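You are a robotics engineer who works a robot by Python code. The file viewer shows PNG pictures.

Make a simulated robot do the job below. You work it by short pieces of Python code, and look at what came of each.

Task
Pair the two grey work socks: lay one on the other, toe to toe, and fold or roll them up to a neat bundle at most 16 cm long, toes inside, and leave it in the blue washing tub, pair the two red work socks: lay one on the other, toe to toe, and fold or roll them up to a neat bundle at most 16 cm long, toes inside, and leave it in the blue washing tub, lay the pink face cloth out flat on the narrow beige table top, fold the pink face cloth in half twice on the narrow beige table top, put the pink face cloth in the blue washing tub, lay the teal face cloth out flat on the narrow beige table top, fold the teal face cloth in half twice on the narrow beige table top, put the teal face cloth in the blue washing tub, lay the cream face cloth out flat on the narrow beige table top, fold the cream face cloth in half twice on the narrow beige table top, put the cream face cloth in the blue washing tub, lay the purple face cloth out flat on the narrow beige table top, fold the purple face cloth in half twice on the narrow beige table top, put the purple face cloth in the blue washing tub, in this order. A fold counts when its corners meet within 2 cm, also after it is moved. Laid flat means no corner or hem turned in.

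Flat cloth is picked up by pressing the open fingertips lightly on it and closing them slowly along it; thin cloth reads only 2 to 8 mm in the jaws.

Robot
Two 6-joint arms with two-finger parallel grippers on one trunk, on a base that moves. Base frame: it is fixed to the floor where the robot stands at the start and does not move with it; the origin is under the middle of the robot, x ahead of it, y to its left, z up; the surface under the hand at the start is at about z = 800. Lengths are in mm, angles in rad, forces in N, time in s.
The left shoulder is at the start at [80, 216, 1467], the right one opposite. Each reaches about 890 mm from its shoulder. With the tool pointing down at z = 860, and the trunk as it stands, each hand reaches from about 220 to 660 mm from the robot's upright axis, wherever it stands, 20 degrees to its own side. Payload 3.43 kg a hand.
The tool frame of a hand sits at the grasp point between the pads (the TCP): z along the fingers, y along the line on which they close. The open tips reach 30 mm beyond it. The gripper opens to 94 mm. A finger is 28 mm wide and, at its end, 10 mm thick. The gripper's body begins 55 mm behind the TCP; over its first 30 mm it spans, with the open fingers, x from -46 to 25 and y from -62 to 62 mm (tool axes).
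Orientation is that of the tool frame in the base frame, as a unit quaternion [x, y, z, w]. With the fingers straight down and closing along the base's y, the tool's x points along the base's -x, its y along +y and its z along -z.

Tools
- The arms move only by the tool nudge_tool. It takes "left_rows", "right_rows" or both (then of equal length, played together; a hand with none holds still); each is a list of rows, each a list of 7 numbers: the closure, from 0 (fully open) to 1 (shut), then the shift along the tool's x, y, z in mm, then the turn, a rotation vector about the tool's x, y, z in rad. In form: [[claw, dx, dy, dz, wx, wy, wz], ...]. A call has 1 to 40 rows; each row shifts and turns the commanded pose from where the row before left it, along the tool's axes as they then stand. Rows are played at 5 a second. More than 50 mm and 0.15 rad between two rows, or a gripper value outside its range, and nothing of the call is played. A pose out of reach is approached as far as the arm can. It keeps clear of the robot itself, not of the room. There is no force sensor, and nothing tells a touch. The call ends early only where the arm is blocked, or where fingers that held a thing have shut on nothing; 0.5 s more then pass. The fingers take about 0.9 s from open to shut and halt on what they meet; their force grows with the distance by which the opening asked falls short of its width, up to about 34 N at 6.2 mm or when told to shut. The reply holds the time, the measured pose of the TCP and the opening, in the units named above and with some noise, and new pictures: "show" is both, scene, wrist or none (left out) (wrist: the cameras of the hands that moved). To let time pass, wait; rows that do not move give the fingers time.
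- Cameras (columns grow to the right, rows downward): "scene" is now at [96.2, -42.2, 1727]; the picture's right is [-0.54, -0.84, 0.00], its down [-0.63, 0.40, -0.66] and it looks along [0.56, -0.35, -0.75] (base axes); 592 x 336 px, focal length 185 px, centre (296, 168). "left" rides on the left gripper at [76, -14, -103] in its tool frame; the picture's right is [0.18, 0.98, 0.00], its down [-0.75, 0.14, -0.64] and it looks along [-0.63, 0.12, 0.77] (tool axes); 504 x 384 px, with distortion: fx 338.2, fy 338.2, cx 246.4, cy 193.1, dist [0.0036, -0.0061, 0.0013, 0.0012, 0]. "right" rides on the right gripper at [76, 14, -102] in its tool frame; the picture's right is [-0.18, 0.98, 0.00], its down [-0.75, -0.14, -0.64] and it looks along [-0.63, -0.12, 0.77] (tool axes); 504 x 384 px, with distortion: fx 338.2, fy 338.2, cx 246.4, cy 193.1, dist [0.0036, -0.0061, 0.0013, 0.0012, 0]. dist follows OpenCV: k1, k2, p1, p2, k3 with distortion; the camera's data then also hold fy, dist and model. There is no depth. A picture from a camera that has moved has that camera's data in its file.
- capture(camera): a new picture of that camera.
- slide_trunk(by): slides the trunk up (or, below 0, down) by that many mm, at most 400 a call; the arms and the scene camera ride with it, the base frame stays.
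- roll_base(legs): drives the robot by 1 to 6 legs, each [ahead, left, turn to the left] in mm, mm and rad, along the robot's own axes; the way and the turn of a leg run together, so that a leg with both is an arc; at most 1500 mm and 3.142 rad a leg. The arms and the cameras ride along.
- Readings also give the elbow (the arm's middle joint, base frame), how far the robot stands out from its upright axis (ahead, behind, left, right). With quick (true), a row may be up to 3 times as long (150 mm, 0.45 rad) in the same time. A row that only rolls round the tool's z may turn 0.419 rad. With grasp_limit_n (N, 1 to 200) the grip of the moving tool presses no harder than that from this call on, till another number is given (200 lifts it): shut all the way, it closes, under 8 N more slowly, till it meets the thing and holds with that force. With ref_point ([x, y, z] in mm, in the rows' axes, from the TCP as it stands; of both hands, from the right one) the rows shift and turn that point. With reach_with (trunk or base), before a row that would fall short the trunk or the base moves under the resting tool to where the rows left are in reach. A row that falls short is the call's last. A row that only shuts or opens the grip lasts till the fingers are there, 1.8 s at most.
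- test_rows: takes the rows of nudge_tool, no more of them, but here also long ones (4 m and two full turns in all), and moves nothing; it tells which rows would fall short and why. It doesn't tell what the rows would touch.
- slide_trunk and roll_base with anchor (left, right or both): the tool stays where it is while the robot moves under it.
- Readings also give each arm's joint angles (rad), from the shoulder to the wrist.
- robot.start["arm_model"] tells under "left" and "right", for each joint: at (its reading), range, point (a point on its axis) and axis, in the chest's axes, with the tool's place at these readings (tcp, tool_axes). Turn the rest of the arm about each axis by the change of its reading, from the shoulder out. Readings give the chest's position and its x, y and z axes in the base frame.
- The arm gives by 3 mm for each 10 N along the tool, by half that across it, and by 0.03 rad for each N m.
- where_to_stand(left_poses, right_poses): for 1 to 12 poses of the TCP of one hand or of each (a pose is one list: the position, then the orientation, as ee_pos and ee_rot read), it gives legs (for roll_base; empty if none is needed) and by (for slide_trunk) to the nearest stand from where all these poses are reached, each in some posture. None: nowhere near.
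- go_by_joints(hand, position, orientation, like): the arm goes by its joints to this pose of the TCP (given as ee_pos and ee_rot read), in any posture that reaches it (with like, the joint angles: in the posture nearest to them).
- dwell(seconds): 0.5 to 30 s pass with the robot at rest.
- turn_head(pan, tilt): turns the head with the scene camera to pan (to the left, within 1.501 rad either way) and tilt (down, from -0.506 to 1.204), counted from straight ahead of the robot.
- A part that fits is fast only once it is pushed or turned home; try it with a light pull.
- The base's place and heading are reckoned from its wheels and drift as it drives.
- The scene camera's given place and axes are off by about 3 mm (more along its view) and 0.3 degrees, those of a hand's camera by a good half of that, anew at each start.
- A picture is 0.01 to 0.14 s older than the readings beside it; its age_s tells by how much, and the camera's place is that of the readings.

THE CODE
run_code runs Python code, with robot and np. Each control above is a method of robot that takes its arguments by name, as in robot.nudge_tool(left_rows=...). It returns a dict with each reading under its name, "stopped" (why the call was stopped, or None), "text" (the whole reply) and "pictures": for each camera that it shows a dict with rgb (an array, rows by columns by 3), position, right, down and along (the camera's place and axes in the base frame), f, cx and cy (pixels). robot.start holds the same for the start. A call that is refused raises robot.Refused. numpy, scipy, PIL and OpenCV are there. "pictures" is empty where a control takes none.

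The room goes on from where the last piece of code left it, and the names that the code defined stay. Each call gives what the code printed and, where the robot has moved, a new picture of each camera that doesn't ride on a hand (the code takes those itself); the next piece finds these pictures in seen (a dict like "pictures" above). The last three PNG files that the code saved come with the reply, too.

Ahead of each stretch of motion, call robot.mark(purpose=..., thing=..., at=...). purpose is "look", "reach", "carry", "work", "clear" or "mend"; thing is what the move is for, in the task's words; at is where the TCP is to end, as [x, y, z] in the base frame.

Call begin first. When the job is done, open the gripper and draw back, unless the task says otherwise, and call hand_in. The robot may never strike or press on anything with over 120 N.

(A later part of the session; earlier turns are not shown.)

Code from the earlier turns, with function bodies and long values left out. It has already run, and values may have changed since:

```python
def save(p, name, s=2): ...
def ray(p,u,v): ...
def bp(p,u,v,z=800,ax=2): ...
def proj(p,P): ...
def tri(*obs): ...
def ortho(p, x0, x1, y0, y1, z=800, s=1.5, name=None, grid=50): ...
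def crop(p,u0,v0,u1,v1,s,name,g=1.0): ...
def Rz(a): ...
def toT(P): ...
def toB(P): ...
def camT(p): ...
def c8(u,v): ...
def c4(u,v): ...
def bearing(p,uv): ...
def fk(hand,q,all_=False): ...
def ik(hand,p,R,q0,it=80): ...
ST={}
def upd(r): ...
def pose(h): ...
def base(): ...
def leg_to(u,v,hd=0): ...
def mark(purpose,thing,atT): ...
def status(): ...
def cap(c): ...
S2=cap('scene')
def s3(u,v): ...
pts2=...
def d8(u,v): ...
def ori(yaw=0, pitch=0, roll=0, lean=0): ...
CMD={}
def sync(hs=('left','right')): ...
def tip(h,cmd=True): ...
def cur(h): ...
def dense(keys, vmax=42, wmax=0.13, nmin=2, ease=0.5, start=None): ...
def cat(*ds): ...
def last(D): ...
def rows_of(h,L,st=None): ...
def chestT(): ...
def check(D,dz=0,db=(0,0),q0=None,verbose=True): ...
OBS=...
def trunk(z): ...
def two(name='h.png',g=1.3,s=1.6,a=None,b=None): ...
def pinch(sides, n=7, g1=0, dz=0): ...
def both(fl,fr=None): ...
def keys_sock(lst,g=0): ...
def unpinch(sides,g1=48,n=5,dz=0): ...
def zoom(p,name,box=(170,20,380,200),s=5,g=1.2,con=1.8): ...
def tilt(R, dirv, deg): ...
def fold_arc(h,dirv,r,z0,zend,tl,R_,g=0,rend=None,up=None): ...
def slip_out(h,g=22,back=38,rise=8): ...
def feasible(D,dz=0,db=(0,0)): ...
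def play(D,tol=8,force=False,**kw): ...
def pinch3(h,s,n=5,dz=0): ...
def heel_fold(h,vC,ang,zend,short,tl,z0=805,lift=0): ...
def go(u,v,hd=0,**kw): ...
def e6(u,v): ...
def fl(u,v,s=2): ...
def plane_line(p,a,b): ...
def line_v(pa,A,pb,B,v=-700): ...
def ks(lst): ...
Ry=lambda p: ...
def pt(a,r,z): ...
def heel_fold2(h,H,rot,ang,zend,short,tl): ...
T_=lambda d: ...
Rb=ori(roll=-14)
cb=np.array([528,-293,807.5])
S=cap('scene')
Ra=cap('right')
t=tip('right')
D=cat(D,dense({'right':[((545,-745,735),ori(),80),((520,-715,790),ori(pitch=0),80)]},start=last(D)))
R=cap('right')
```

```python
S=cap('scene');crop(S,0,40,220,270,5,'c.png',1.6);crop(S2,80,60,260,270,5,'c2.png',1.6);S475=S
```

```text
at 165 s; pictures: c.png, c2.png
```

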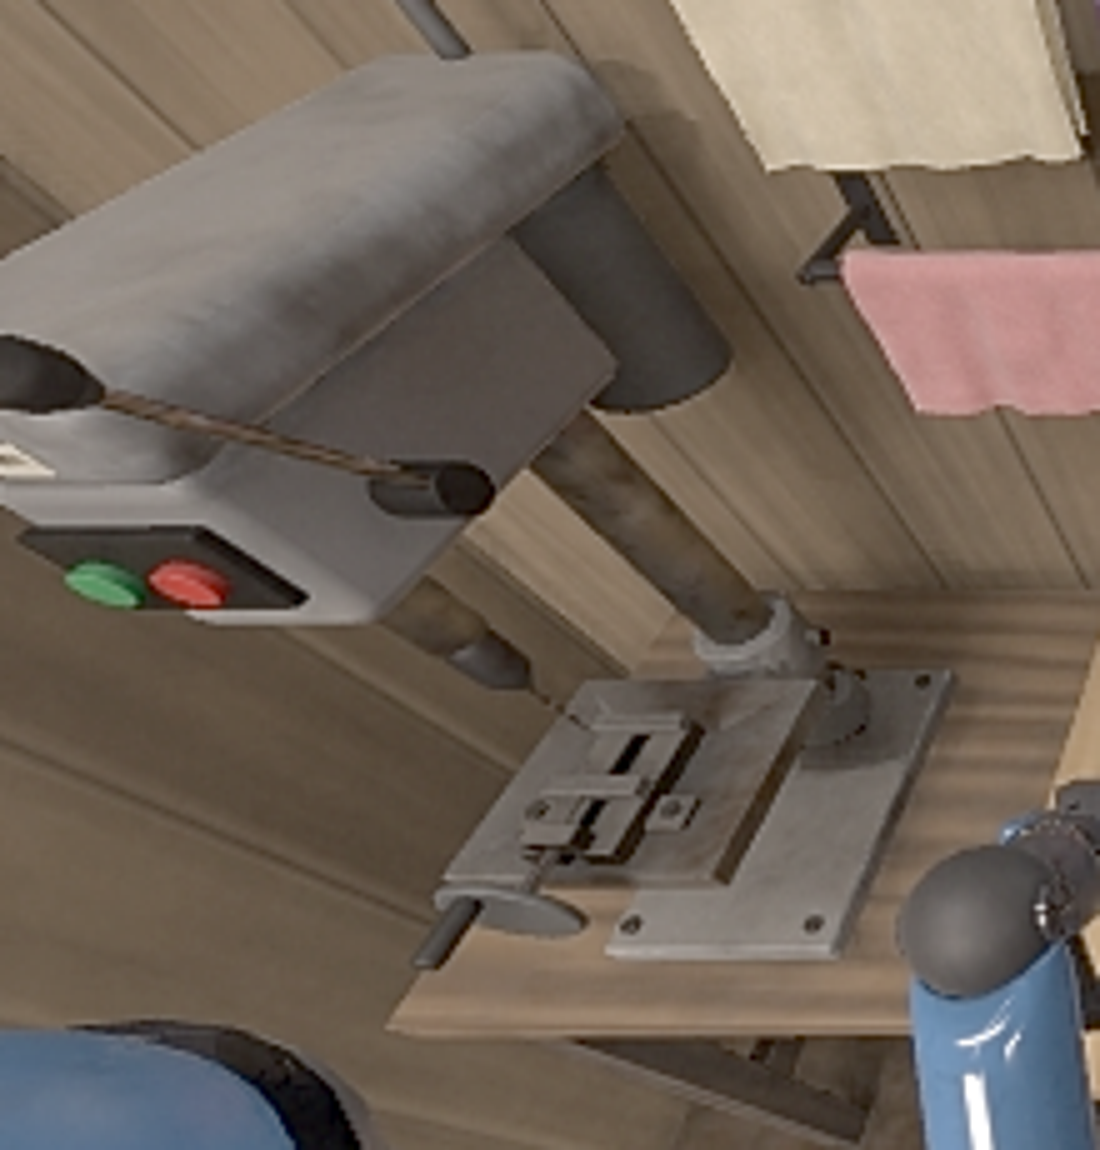

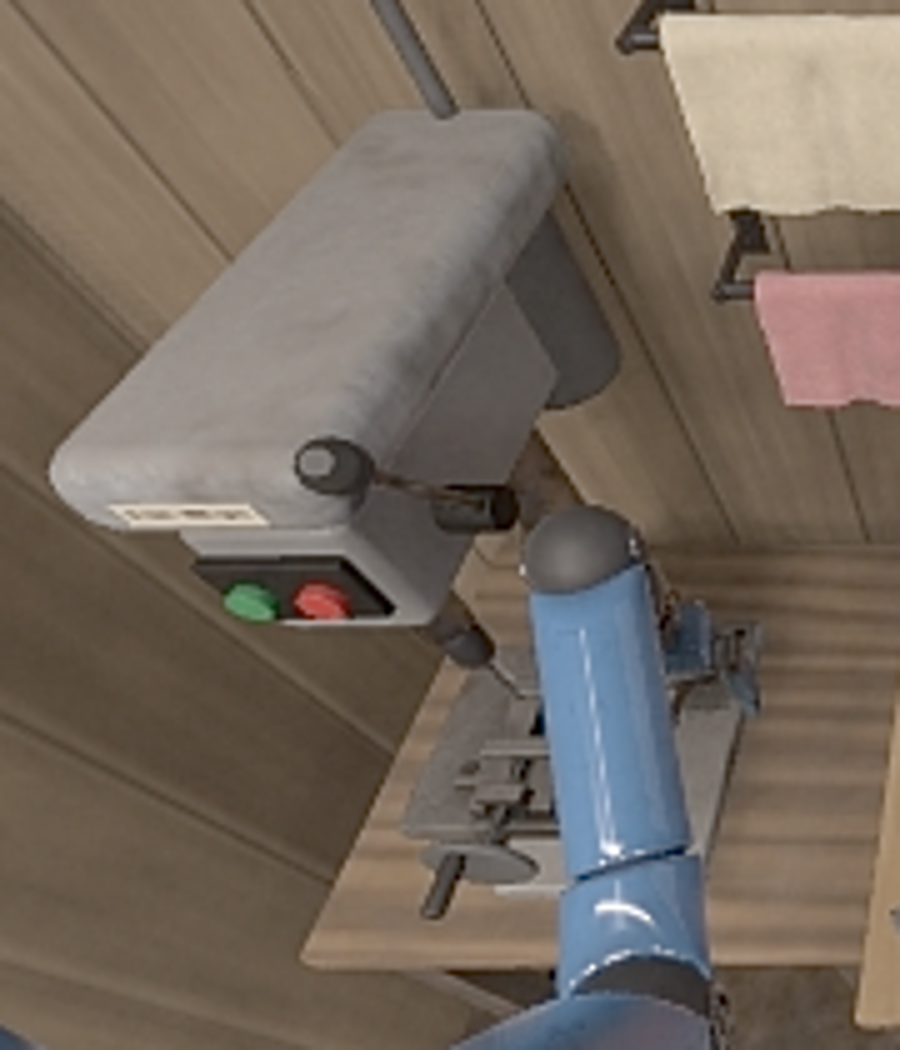

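```python
A=lambda u,v:((u+.5)/5-.5,40+(v+.5)/5-.5);B=lambda u,v:(80+(u+.5)/5-.5,60+(v+.5)/5-.5)
for k,a,b in [('knob',(40,375),(333,466)),('hub',(466,490),(505,507)),('red',(187,583),(320,601)),('head FR low',(375,622),(430,624)),('head BR low',(615,368),(556,375)),('chuck',(505,668),(473,650)),('table FL',(442,880),(402,832)),('bench FL',(388,1030),(302,962)),('crank',(425,962),(432,910)),('motor',(730,360),(620,360))]:
    X,e=tri((S475,*A(*a)),(S2,*B(*b)));print(k,X.round(),e)
print('drill table FR',bp(S475,*A(718,882),850).round())
```

```text
knob [ 435.  129. 1370.] [array([-0.1,  0.2]), array([ 0.1, -0.1])]
hub [ 542.  159. 1210.] [array([ 0.1, -0.3]), array([-0.1,  0.3])]
red [ 448.  236. 1226.] [array([ 0.1, -0.2]), array([-0.1,  0.2])]
head FR low [ 472.  209. 1163.] [array([ 0. , -0.1]), array([-0. ,  0.1])]
head BR low [ 733.  210. 1166.] [array([ 0.1, -0.5]), array([-0.1,  0.4])]
chuck [ 523.  259. 1046.] [array([-0.1,  0.1]), array([ 0. , -0.1])]
table FL [414. 348. 913.] [array([ 0.1, -0.2]), array([-0.1,  0.2])]
bench FL [359. 550. 698.] [array([-0.,  0.]), array([0., 0.])]
crank [331. 257. 964.] [array([ 0.1, -0.2]), array([-0.1,  0.2])]
motor [ 826.  204. 1106.] [array([-0. ,  0.1]), array([ 0., -0.])]
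drill table FR [439. 182. 850.]
at 165 s; pictures: none, as the robot has not moved
```

```python
OBS[:]=[o for o in OBS if o[0] not in('knob','drill')]+[('knob',(410,105,1340),(460,155,1395)),('lever',(450,125,1190),(565,200,1350)),('drillhead',(420,180,1100),(900,400,1450)),('drilltab',(330,140,700),(900,400,990))]
def OR(h,pitch=0,yaw=0,lean=0): return ori(yaw=yaw,pitch=pitch,roll=90 if h=='right' else -90,lean=lean)
def low2c(h,p,R_,g):
    y=R_[:,1]*np.sign(R_[2,1]) if abs(R_[2,1])>.05 else R_[:,1]*np.sign(R_[0,1]);return np.array(p,float)+y*g/2
b0=base()[0];db=np.array([30,-190])-b0
def shifted(k): return (k[0]+[db[0],db[1],0],k[1],k[2])
st={'left':shifted(cur('left')),'right':(np.array([365,-275,890.]),ori(pitch=18,roll=20),44)}
qs={'left':ST['left_joint angles'],'right':[-.57,-.32,0,2.39,-.17,-1.8,.2]}
def rail_keys(vl,vr,uh,zh,yl,yr,e=32,g=56):
    K={}
    for h,v,yw in(('left',vl,yl),('right',vr,yr)):
        R_=OR(h,90+e,yw);hd=np.array([np.cos(np.radians(yw)),np.sin(np.radians(yw)),0])
        P=np.array([uh,v,zh])
        K[h]=[(np.array([600,v-hd[1]*100,950.]),OR(h,60,yw),g),(low2c(h,P-60*hd+[0,0,-45],OR(h,90+e-10,yw),g),OR(h,90+e-10,yw),g),(low2c(h,P+25*hd+[0,0,0],R_,g),R_,g)]
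    return K
for yl,yr in((12,0),(18,0),(15,-5)):
    D=dense(rail_keys(26,-176,805,1066,yl,yr),start=st,wmax=.1);print(yl,yr);q=check(D,db=db,q0=qs);print({h:q[h].round(2) for h in q})
```

```text
12 0
left 28 rows; ik err max 0.0 @ 18 clear (34, 'drilltab', 30) @ 0 dq 0.39 
  qmin [-0.22 -0.29  0.    0.92 -2.79 -1.51 -1.11] qmax [ 0.17  0.5   0.    2.49  0.11 -0.39  1.16]
right 28 rows; ik err max 0.0 @ 24 clear (101, 'rail lo', 37) @ 27 dq 0.29 
  qmin [-0.73 -0.26  0.    0.46 -2.71 -1.81 -0.85] qmax [-0.43  0.75  0.    2.34 -0.2  -0.58  1.09]
{'left': array([-0.07,  0.5 ,  0.  ,  0.92, -2.79, -0.76,  1.16]), 'right': array([-0.43,  0.75,  0.  ,  0.46, -2.71, -1.  ,  1.09])}
18 0
left 27 rows; ik err max 0.0 @ 18 clear (35, 'drilltab', 30) @ 0 dq 0.27 
  qmin [-0.31 -0.29  0.    0.87 -2.66 -1.51 -0.94] qmax [ 0.16  0.53  0.    2.49  0.1  -0.57  1.  ]
right 27 rows; ik err max 0.0 @ 23 clear (101, 'rail lo', 37) @ 26 dq 0.29 
  qmin [-0.73 -0.26  0.    0.46 -2.71 -1.81 -0.85] qmax [-0.43  0.75  0.    2.34 -0.21 -0.58  1.09]
{'left': array([-0.11,  0.53,  0.  ,  0.87, -2.66, -0.83,  1.  ]), 'right': array([-0.43,  0.75,  0.  ,  0.46, -2.71, -1.  ,  1.09])}
15 -5
left 27 rows; ik err max 0.0 @ 26 clear (35, 'drilltab', 30) @ 0 dq 0.32 
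  qmin [-0.26 -0.29  0.    0.9  -2.72 -1.51 -1.02] qmax [ 0.16  0.51  0.    2.49  0.1  -0.48  1.08]
right 27 rows; ik err max 1.2 @ 26 clear (100, 'rail lo', 33) @ 26 dq 0.37 
  qmin [-0.76 -0.26  0.    0.26 -2.64 -1.82 -0.73] qmax [-0.45  0.85  0.    2.34 -0.21 -0.72  1.04]
{'left': array([-0.09,  0.51,  0.  ,  0.9 , -2.72, -0.79,  1.08]), 'right': array([-0.45,  0.85,  0.  ,  0.26, -2.64, -1.14,  1.04])}
at 165 s; pictures: none, as the robot has not moved
```

```python
mark('reach','pink face cloth',(805,-176,1075))
D=dense({'right':[((480,-700,818),ori(pitch=6),70),((375,-660,850),ori(pitch=16,roll=10),60),((345,-590,905),ori(pitch=28,roll=35),56),((380,-560,950),ori(pitch=40,roll=60),56)]},vmax=42);check(D);play(D)
go(35,-190);trunk(1300)
S=cap('scene');crop(S,190,0,400,300,5,'c.png',1.4);status()
```

```text
right 13 rows; ik err max 0.0 @ 3 clear (19, 'topshelf', 17) @ 1 dq 0.21 
  qmin [-0.73 -0.42  0.    1.64 -0.44 -1.77 -0.44] qmax [ 0.04  0.17  0.    2.48  0.   -1.56 -0.01]
right tip [ 379.8 -560.   949.8] err [-0.2  0.  -0.2] 0.005 gap 55.4 t 168.2
base (array([  31.89310073, -192.59296489]), 0.0) t 170.9
t 172.1 base [  32. -193.] 0.0 chest z 1299.9
left [449.2  59.4 944.2] z [ 0.65  0.01 -0.76] y [-0.01  1.    0.  ] gap 50.4 q [0.18, -0.295, 0.0, 2.499, 0.112, -1.511, -0.143] elb [ 43.   8. 942.]
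right [ 393.3 -277.3  923.1] z [ 0.64 -0.   -0.77] y [-0.66  0.5  -0.56] gap 55.4 q [-0.731, -0.356, 0.0, 2.471, -0.447, -1.557, -0.435] elb [  44. -472.  948.]
at 172 s; pictures: scene, c.png
```

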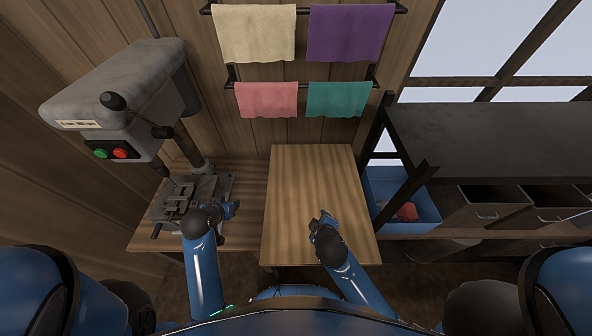

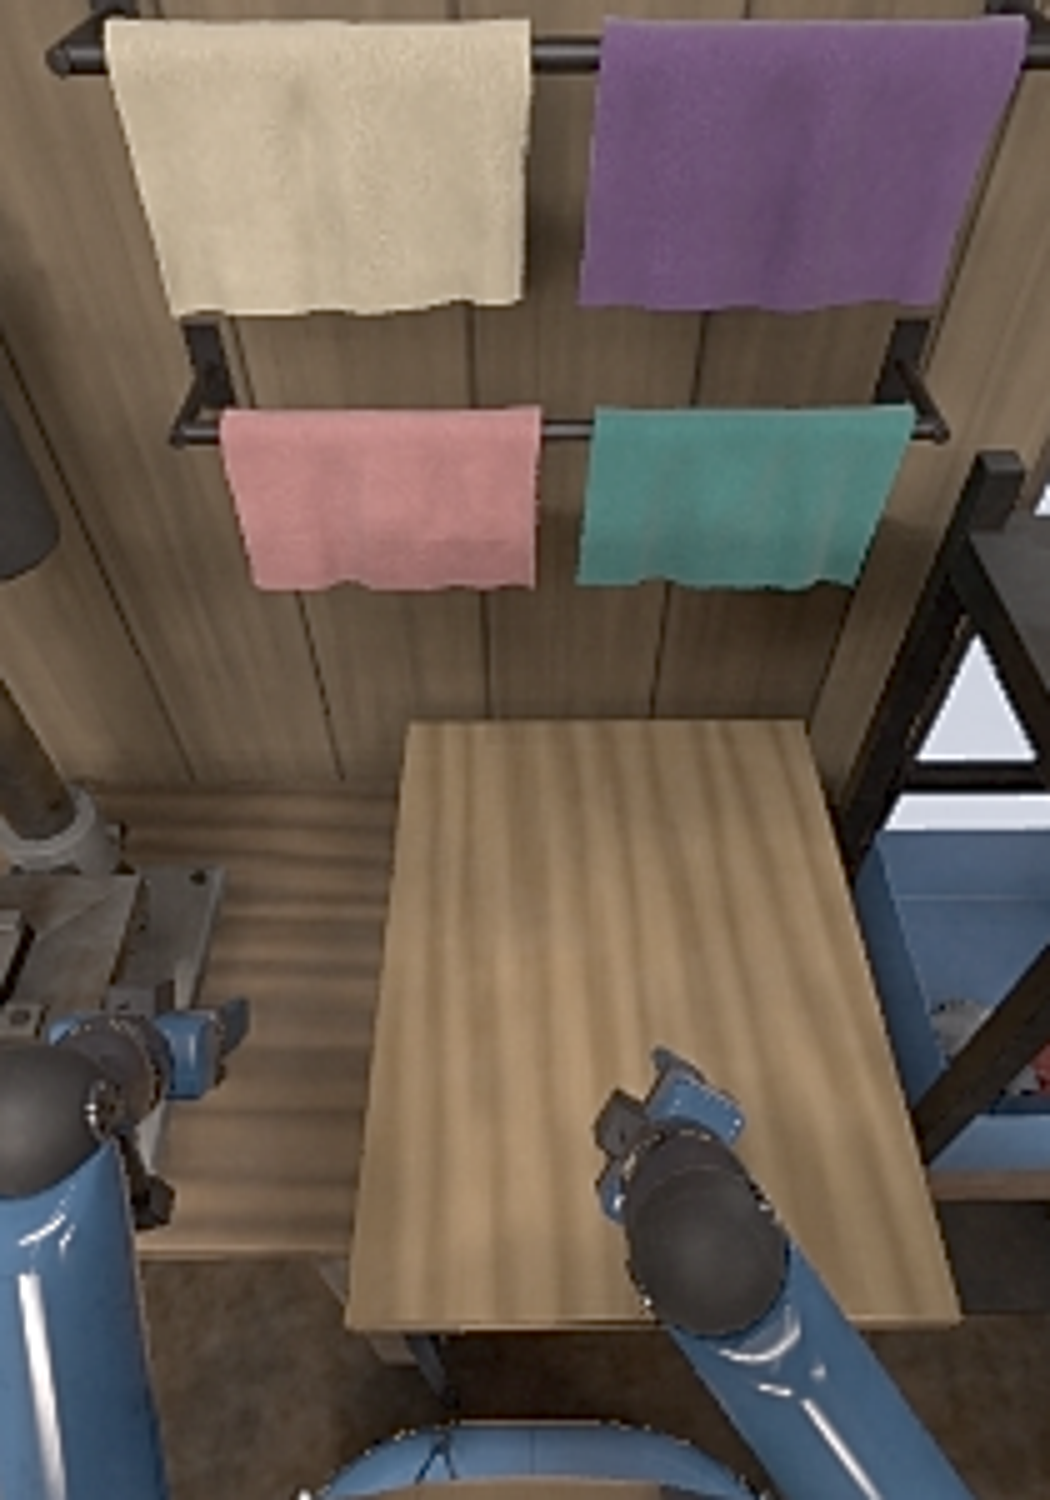

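```python
A=lambda u,v:(190+(u+.5)/5-.5,(v+.5)/5-.5)
for k,a in [('pink BL',(253,586)),('pink BR',(535,587)),('teal BL',(578,584)),('teal BR',(855,585)),('cream BL',(172,316)),('cream BR',(523,303)),('purple BL',(581,304)),('purple BR',(937,305))]:
    X,e=tri((S,*A(*a)),(S2,*s3(*pts2[k])));print(k,X.round(),e)
def hd(yw): return np.array([np.cos(np.radians(yw)),np.sin(np.radians(yw)),0])
YW={'left':14,'right':0};V={'left':26,'right':-176};E=28;G=56
K={}
for h in YW:
    yw=YW[h];P=np.array([805,V[h],1066.]);Rp=OR(h,90+E-6,yw)
    K[h]=[(np.array([600,V[h]-hd(yw)[1]*205,965.]),OR(h,66,yw),G),(low2c(h,P-55*hd(yw)+[0,0,-36],Rp,G),Rp,G)]
D=dense(K,wmax=.11);check(D)
print(robot.test_rows(left_rows=rows_of('left',D['left'])[0],right_rows=rows_of('right',D['right'])[0])['text'])
```

```text
pink BL [ 792.   40. 1076.] [array([0.4, 0.1]), array([-0.3, -0. ])]
pink BR [ 814. -195. 1061.] [array([-0.4, -0.2]), array([0.3, 0.2])]
teal BL [ 817. -234. 1061.] [array([-0.1, -0.1]), array([0.1, 0.1])]
teal BR [ 811. -475. 1063.] [array([0.2, 0.1]), array([-0.1, -0.1])]
cream BL [ 810.   51. 1283.] [array([0.1, 0. ]), array([-0.1,  0. ])]
cream BR [ 799. -188. 1296.] [array([-0.1, -0. ]), array([0.1, 0. ])]
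purple BL [ 795. -226. 1297.] [array([ 0., -0.]), array([0., 0.])]
purple BR [ 800. -464. 1294.] [array([0.1, 0.1]), array([-0.1, -0. ])]
left 25 rows; ik err max 0.0 @ 20 clear (21, 'drilltab', 30) @ 0 dq 0.45 
  qmin [-0.34 -0.3   0.    1.55 -2.13 -1.5  -1.01] qmax [ 0.15  0.19  0.    2.5   0.09 -0.41  0.45]
right 25 rows; ik err max 0.0 @ 19 clear (114, 'table', 7) @ 22 dq 0.35 
  qmin [-0.77 -0.34  0.    1.36 -2.12 -1.56 -0.9 ] qmax [-0.52  0.33  0.    2.46 -0.45 -0.54  0.42]
every row is in reach
at 172 s; pictures: scene
```

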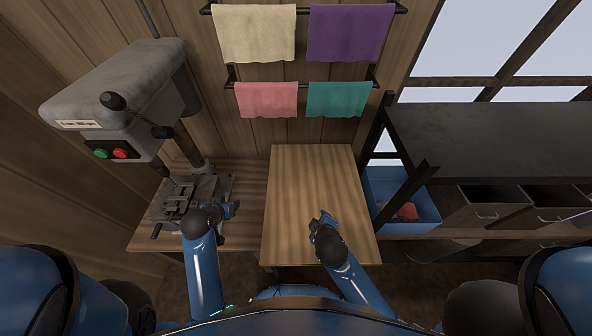

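```python
play(D);status()
L=cap('left');R=cap('right');S=cap('scene')
def side(name='h.png',g=1.4,s=1.8,a=None,b=None):
    a=a or L;b=b or R
    im=np.hstack([np.rot90(a['rgb'],KL),np.rot90(b['rgb'],KR)]);im=(255*(im/255.)**(1/g)).astype(np.uint8);save(np.ascontiguousarray(im),name,s)
print(L['right'].round(2),L['down'].round(2),R['right'].round(2),R['down'].round(2))
KL=1 if L['right'][2]>0 else -1;KR=1 if R['right'][2]>0 else -1
side();crop(S,190,40,400,260,5,'c.png',1.4)
```

```text
left tip [ 740.5   10.1 1055.8] err [-0.9 -0.2 -0.1] 0.005 gap 56.5 t 177.6
right tip [ 739.2 -176.2 1055.4] err [-0.3 -0.2 -0.6] 0.004 gap 55.4 t 177.6
t 177.6 base [  32. -193.] 0.0 chest z 1299.9
left [ 713.6    3.2 1044.6] z [0.9  0.23 0.37] y [-0.36 -0.09  0.93] gap 56.5 q [-0.155, 0.185, 0.0, 1.557, -2.126, -0.44, 0.447] elb [214.   5. 951.]
right [ 711.4 -176.2 1044.1] z [0.93 0.   0.38] y [ 0.38 -0.   -0.93] gap 55.4 q [-0.518, 0.326, 0.0, 1.356, -2.122, -0.571, 0.419] elb [ 245. -336.  969.]
[-0.4   0.09  0.91] [-0.44 -0.89 -0.11] [ 0.37  0.18 -0.91] [-0.65  0.75 -0.11]
at 178 s; pictures: scene, h.png, c.png
```

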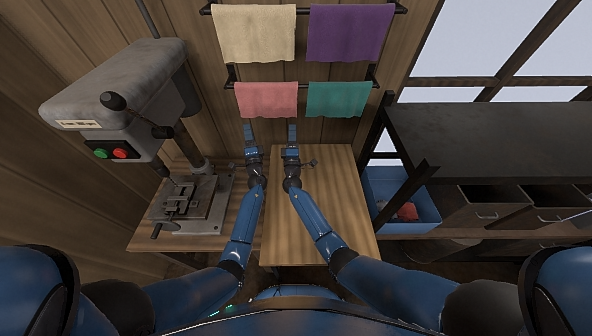

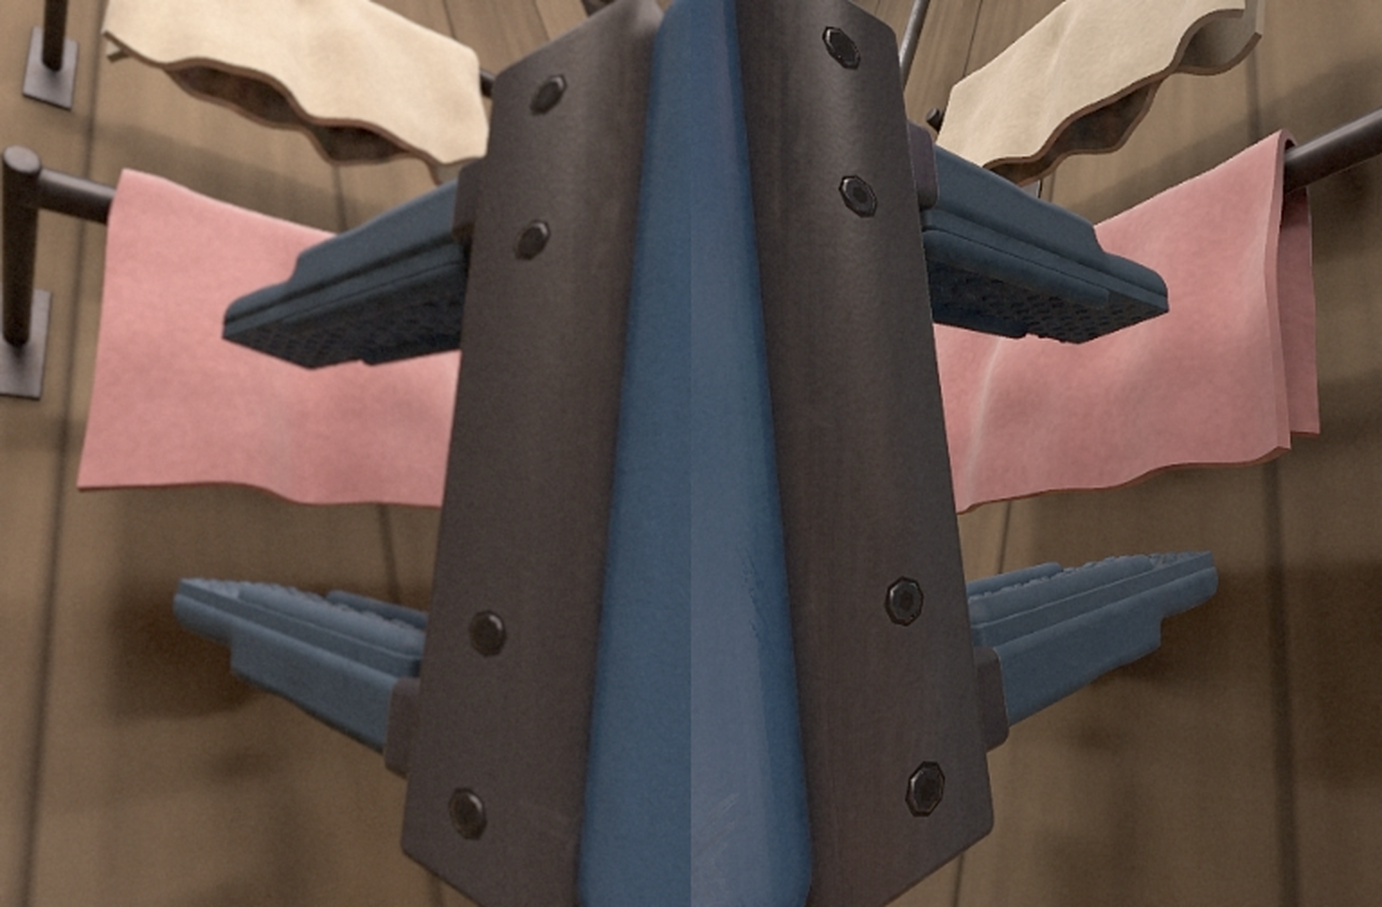

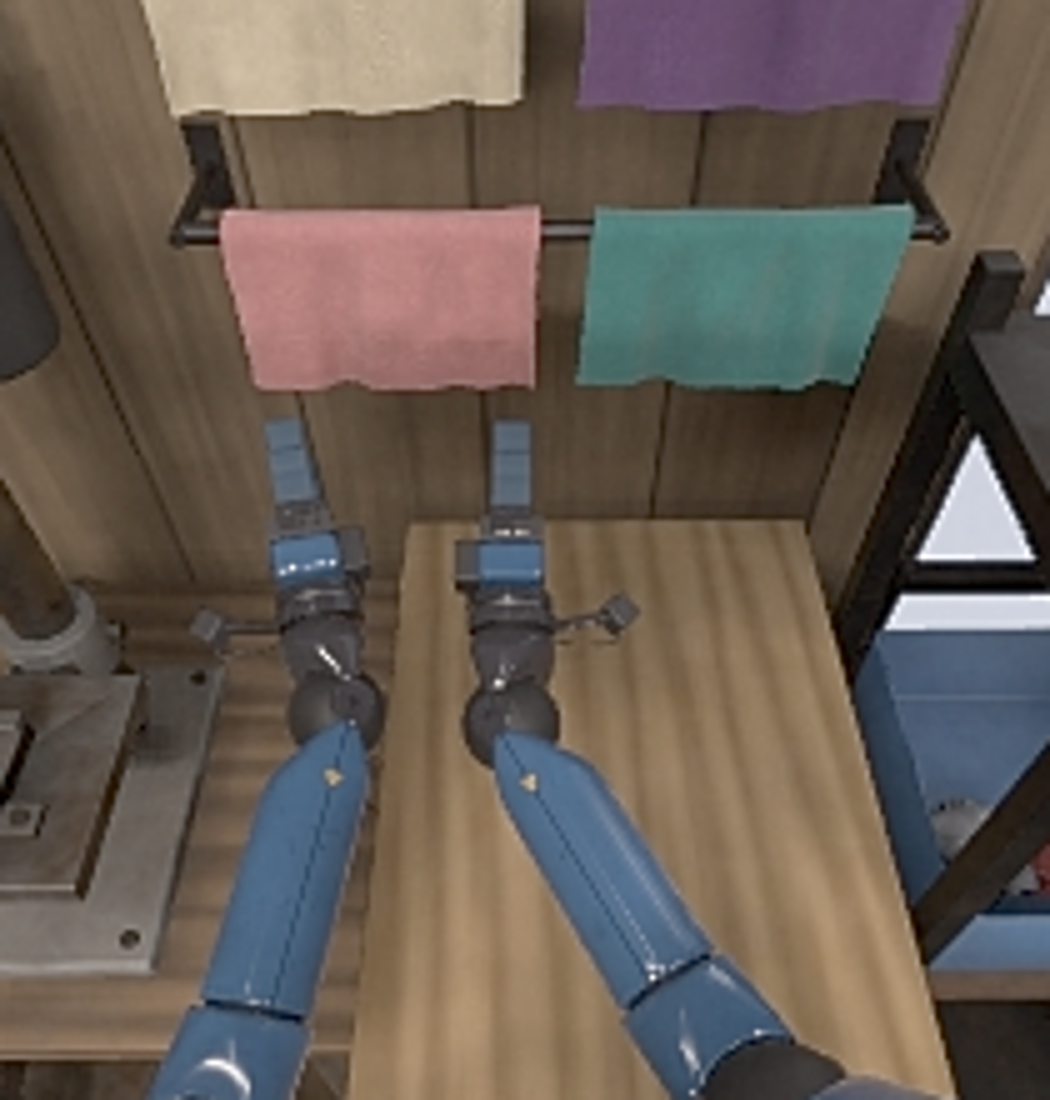

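```python
def sL(x,y,s=1.8): return (503-((y+.5)/s-.5),(x+.5)/s-.5)
def sR(x,y,s=1.8): return ((y+.5)/s-.5,383-((x+.5)/s-.5-384))
A=lambda u,v:(190+(u+.5)/5-.5,40+(v+.5)/5-.5)
print('pink BL',tri((L,*sL(77,489)),(S,*A(253,386))))
print('pink BR',tri((R,*sR(1291,449)),(S,*A(535,387))))
print('pink TR',tri((R,*sR(1282,130)),(S,*A(541,207))))
print('pink TL',tri((L,*sL(125,170)),(S,*A(221,210))))
for v in (-190,-195,-200,-205): print('back corner',v,bp(R,*sR(1319,433),v,1).round())
print('cream BL',tri((L,*sL(104,35)),(S,*A(172,116))))
def zs(p,k,box,name,s=6,g=1.3):
    a=np.ascontiguousarray(np.rot90(p['rgb'],k));crop({'rgb':a},*box,s,name,g)
zs(R,KR,(200,0,384,290),'z.png',5);zs(L,KL,(20,0,280,290),'z2.png',4)
```

```text
pink BL (array([ 800.39799295,   44.62406131, 1070.80004884]), [array([-0.2,  0.4]), array([-0., -0.])])
pink BR (array([ 795.41854041, -196.02158363, 1073.10151432]), [array([-0.6, -1.8]), array([-0.2,  0.1])])
pink TR (array([ 807.37172015, -198.14917334, 1221.58540977]), [array([-2.2, -4. ]), array([-0.8,  0.2])])
pink TL (array([ 807.22461855,   34.61558221, 1220.11587985]), [array([-0.7,  1. ]), array([-0.2, -0. ])])
back corner -190 [ 842. -190. 1099.]
back corner -195 [ 825. -195. 1091.]
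back corner -200 [ 807. -200. 1082.]
back corner -205 [ 790. -205. 1074.]
cream BL (array([ 797.98477798,   47.55326182, 1288.50017326]), [array([-0.8,  1. ]), array([-0.3, -0. ])])
at 178 s; pictures: z.png, z2.png
```

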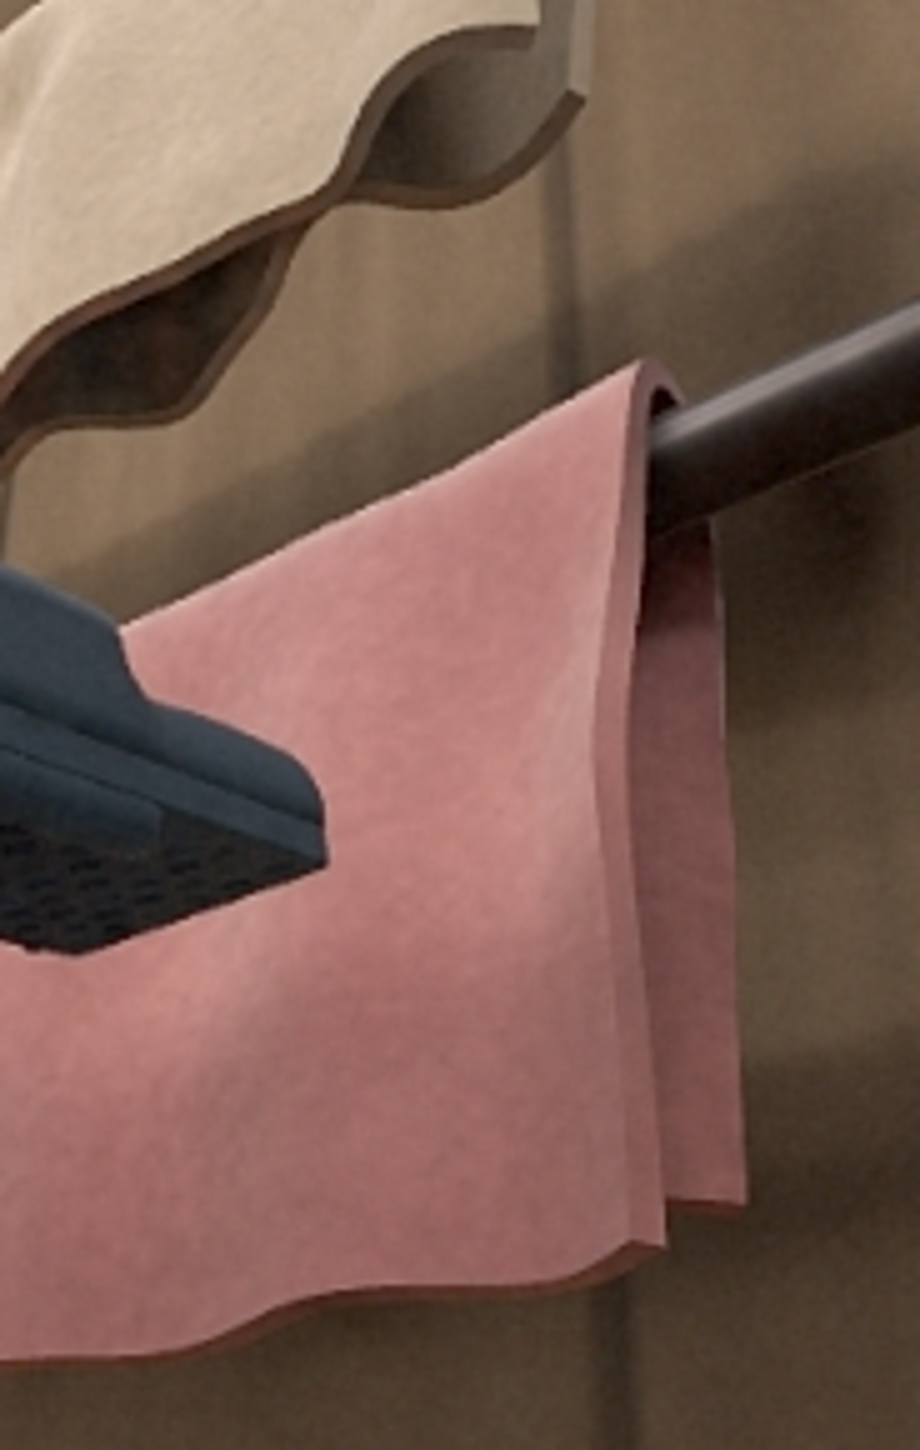

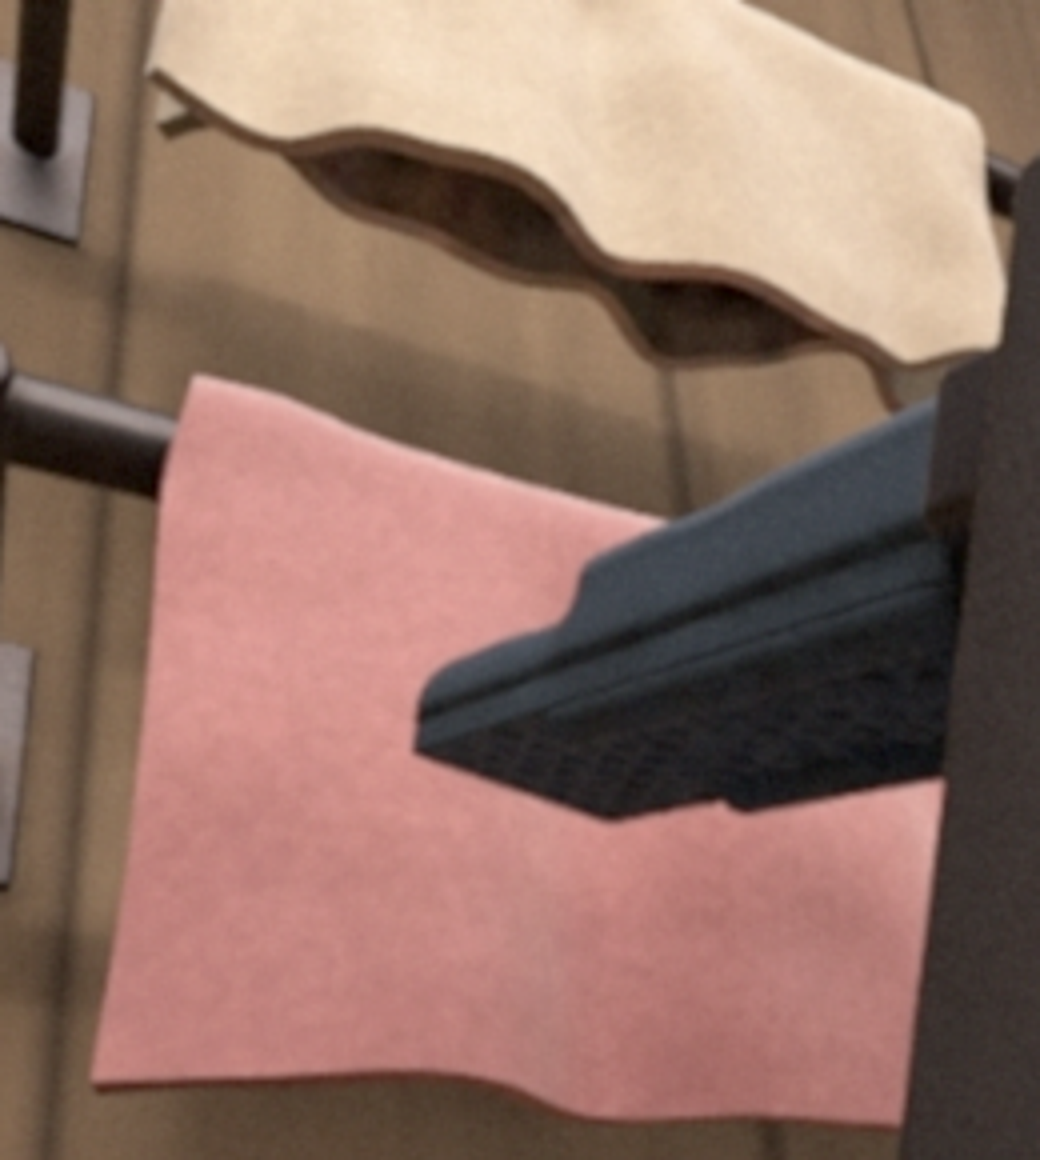

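```python
def hook(P,YW,E=28,G=56,depth=15,bite=22):
    K={}
    for h in P:
        yw=YW[h];R_=OR(h,90+E,yw);p=np.array(P[h],float);d_=hd(yw)
        K[h]=[(low2c(h,p+a*d_+[0,0,z],R_,G),R_,G) for a,z in((-10,-20),(depth,-9),(depth-2,8),(-3,bite))]
    return K
P={'left':(800,26,1071),'right':(799,-178,1072)}
D=dense(hook(P,YW),vmax=[25,18,12,12]);check(D);play(D)
L=cap('left');R=cap('right');side()
```

```text
left 8 rows; ik err max 0.0 @ 1 clear (46, 'drilltab', 32) @ 3 dq 0.17 
  qmin [-0.14  0.23  0.    1.29 -2.48 -0.5   0.59] qmax [-0.09  0.39  0.    1.49 -2.27 -0.41  0.81]
right 8 rows; ik err max 0.0 @ 1 clear (88, 'rail lo', 37) @ 6 dq 0.15 
  qmin [-0.5   0.37  0.    1.06 -2.43 -0.64  0.53] qmax [-0.45  0.53  0.    1.29 -2.23 -0.55  0.74]
left tip [ 784.8   21.9 1117.3] err [ 0.4 -0.2 -0.4] 0.005 gap 56.5 t 179.7
right tip [ 783.3 -178.1 1118. ] err [ 0.4 -0.1 -0.6] 0.003 gap 55.4 t 179.7
at 180 s; pictures: scene, h.png
```

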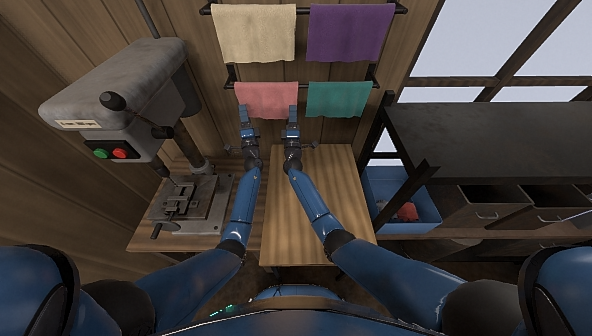

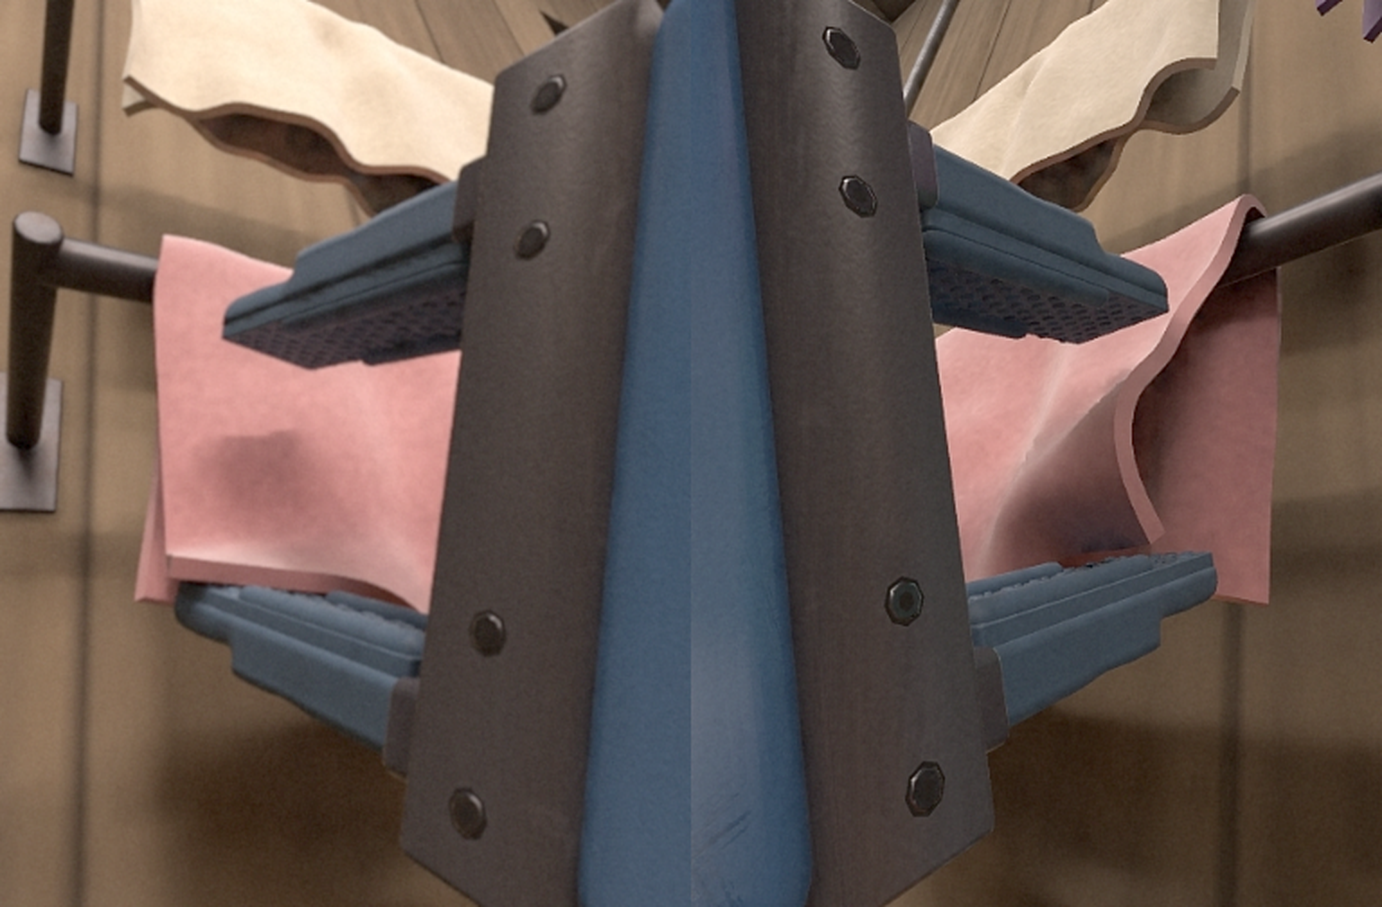

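```python
def on_face(h,p,uv,lift=1):
    t,R_=pose(h);y=R_[:,1]*np.sign(R_[2,1]);o,d_=ray(p,*uv);P0=t+30*R_[:,2]-y*(ST[h+'_finger_gap']/2-lift)
    X=o+d_*((P0-o)@y)/(d_@y);return (R_.T@(X-P0)).round(1)
print('left',[on_face('left',L,sL(*q)) for q in((168,578),(270,585),(370,594),(182,580))])
print('right',[on_face('right',R,sR(*q)) for q in((1152,544),(1090,555),(1210,553))])
zs(R,KR,(130,180,320,370),'z.png',5,1.7);zs(L,KL,(60,230,250,400),'z2.png',5,1.7)
```

```text
left [array([ 20.8,  -0. , -11.5]), array([ -4.6,   0. , -11.4]), array([-32.3,   0. , -16. ]), array([ 18.5,   0. , -13.3])]
right [array([-12.7,  -0. ,  22.2]), array([-21.8,   0. ,   4.3]), array([ 21. ,  -0. , -13.6])]
at 180 s; pictures: z.png, z2.png
```

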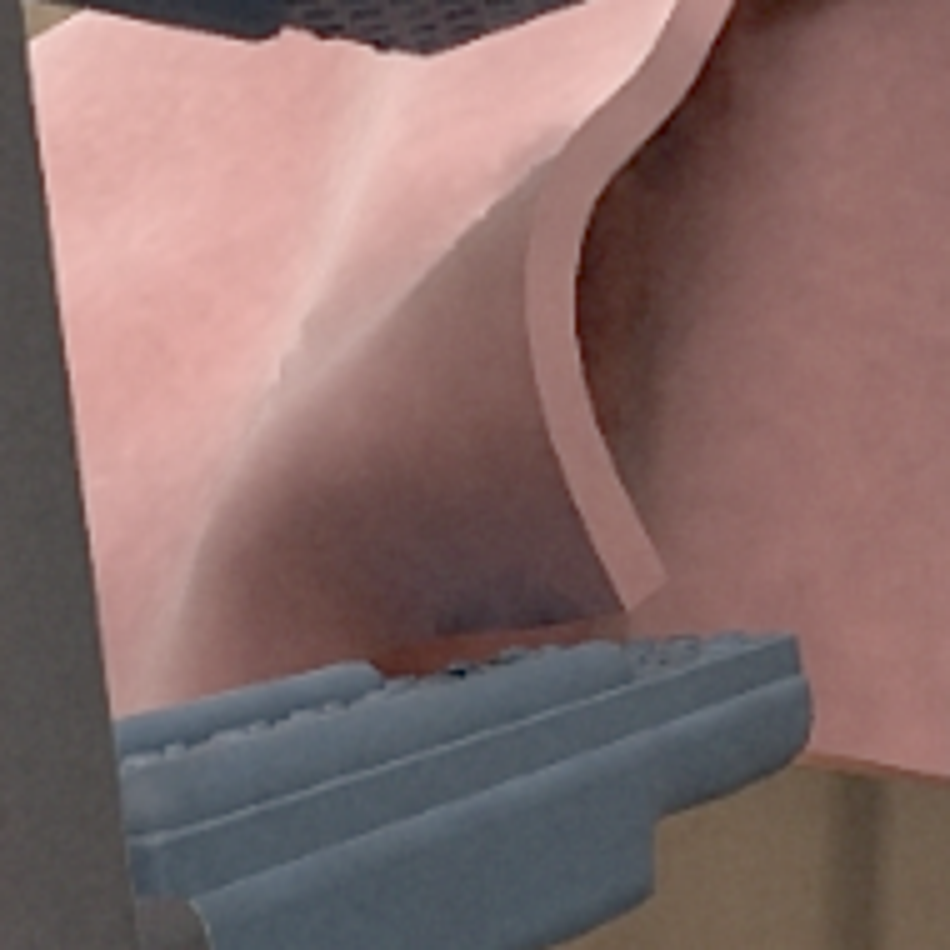

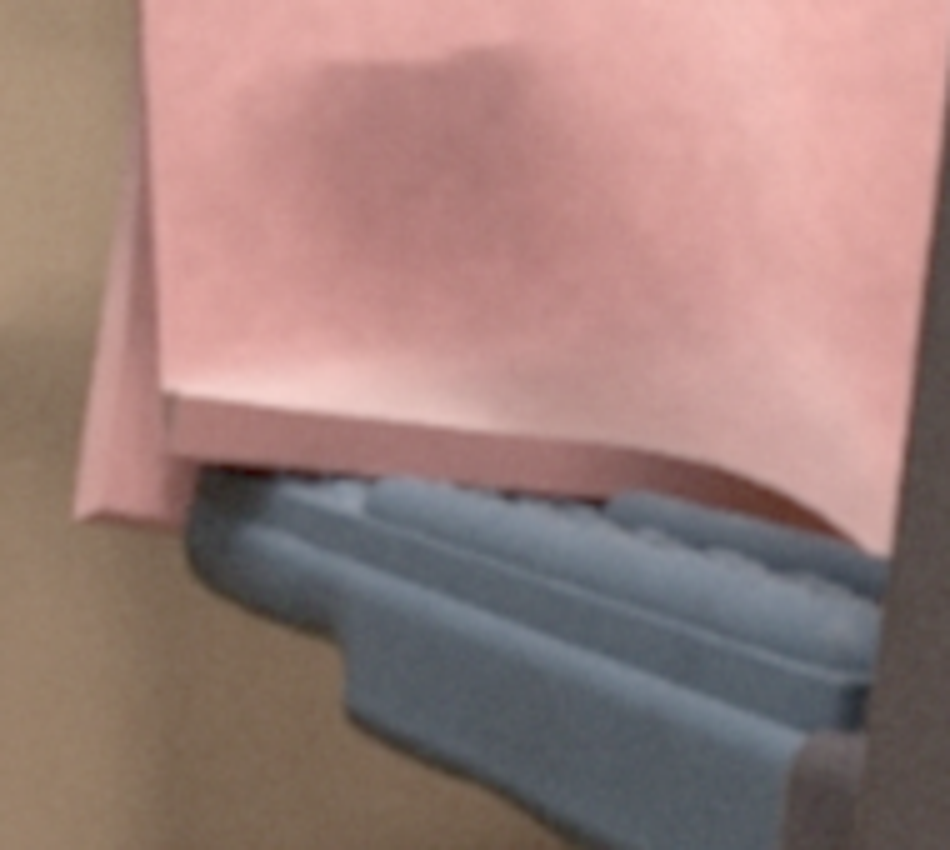

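```python
D=dense({h:[(tip(h)+(-30,0,-4),CMD[h][1],G)] for h in YW},vmax=12);play(D)
L=cap('left');R=cap('right');side()
```

```text
left tip [ 754.2   21.8 1113.8] err [-0.2 -0.3  0.1] 0.005 gap 56.5 t 181.0
right tip [ 752.5 -177.9 1114. ] err [-0.4  0.  -0.6] 0.003 gap 55.4 t 181.0
at 181 s; pictures: scene, h.png
```

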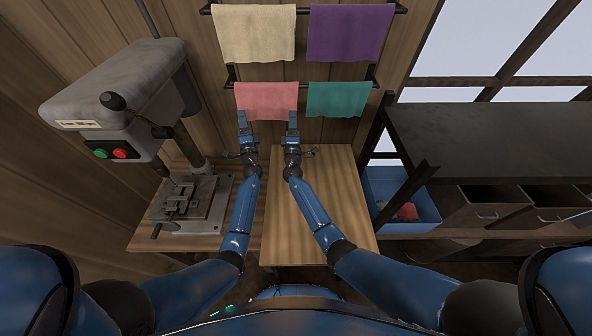

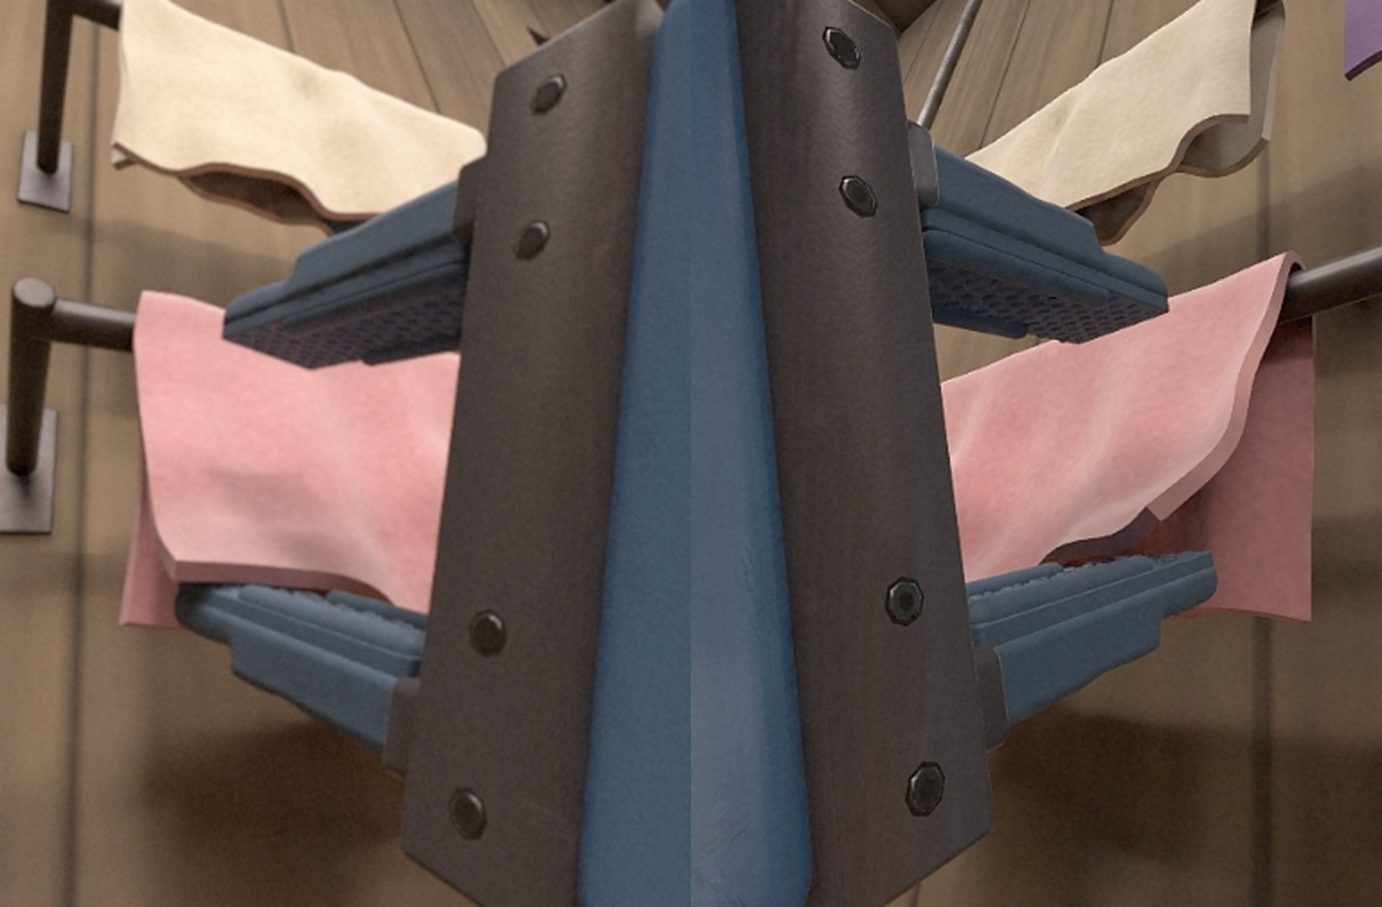

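```python
zs(R,KR,(130,200,320,370),'z.png',5,1.7);S=cap('scene');crop(S,225,70,315,160,10,'c.png',1.3)
```

```text
at 181 s; pictures: z.png, c.png
```

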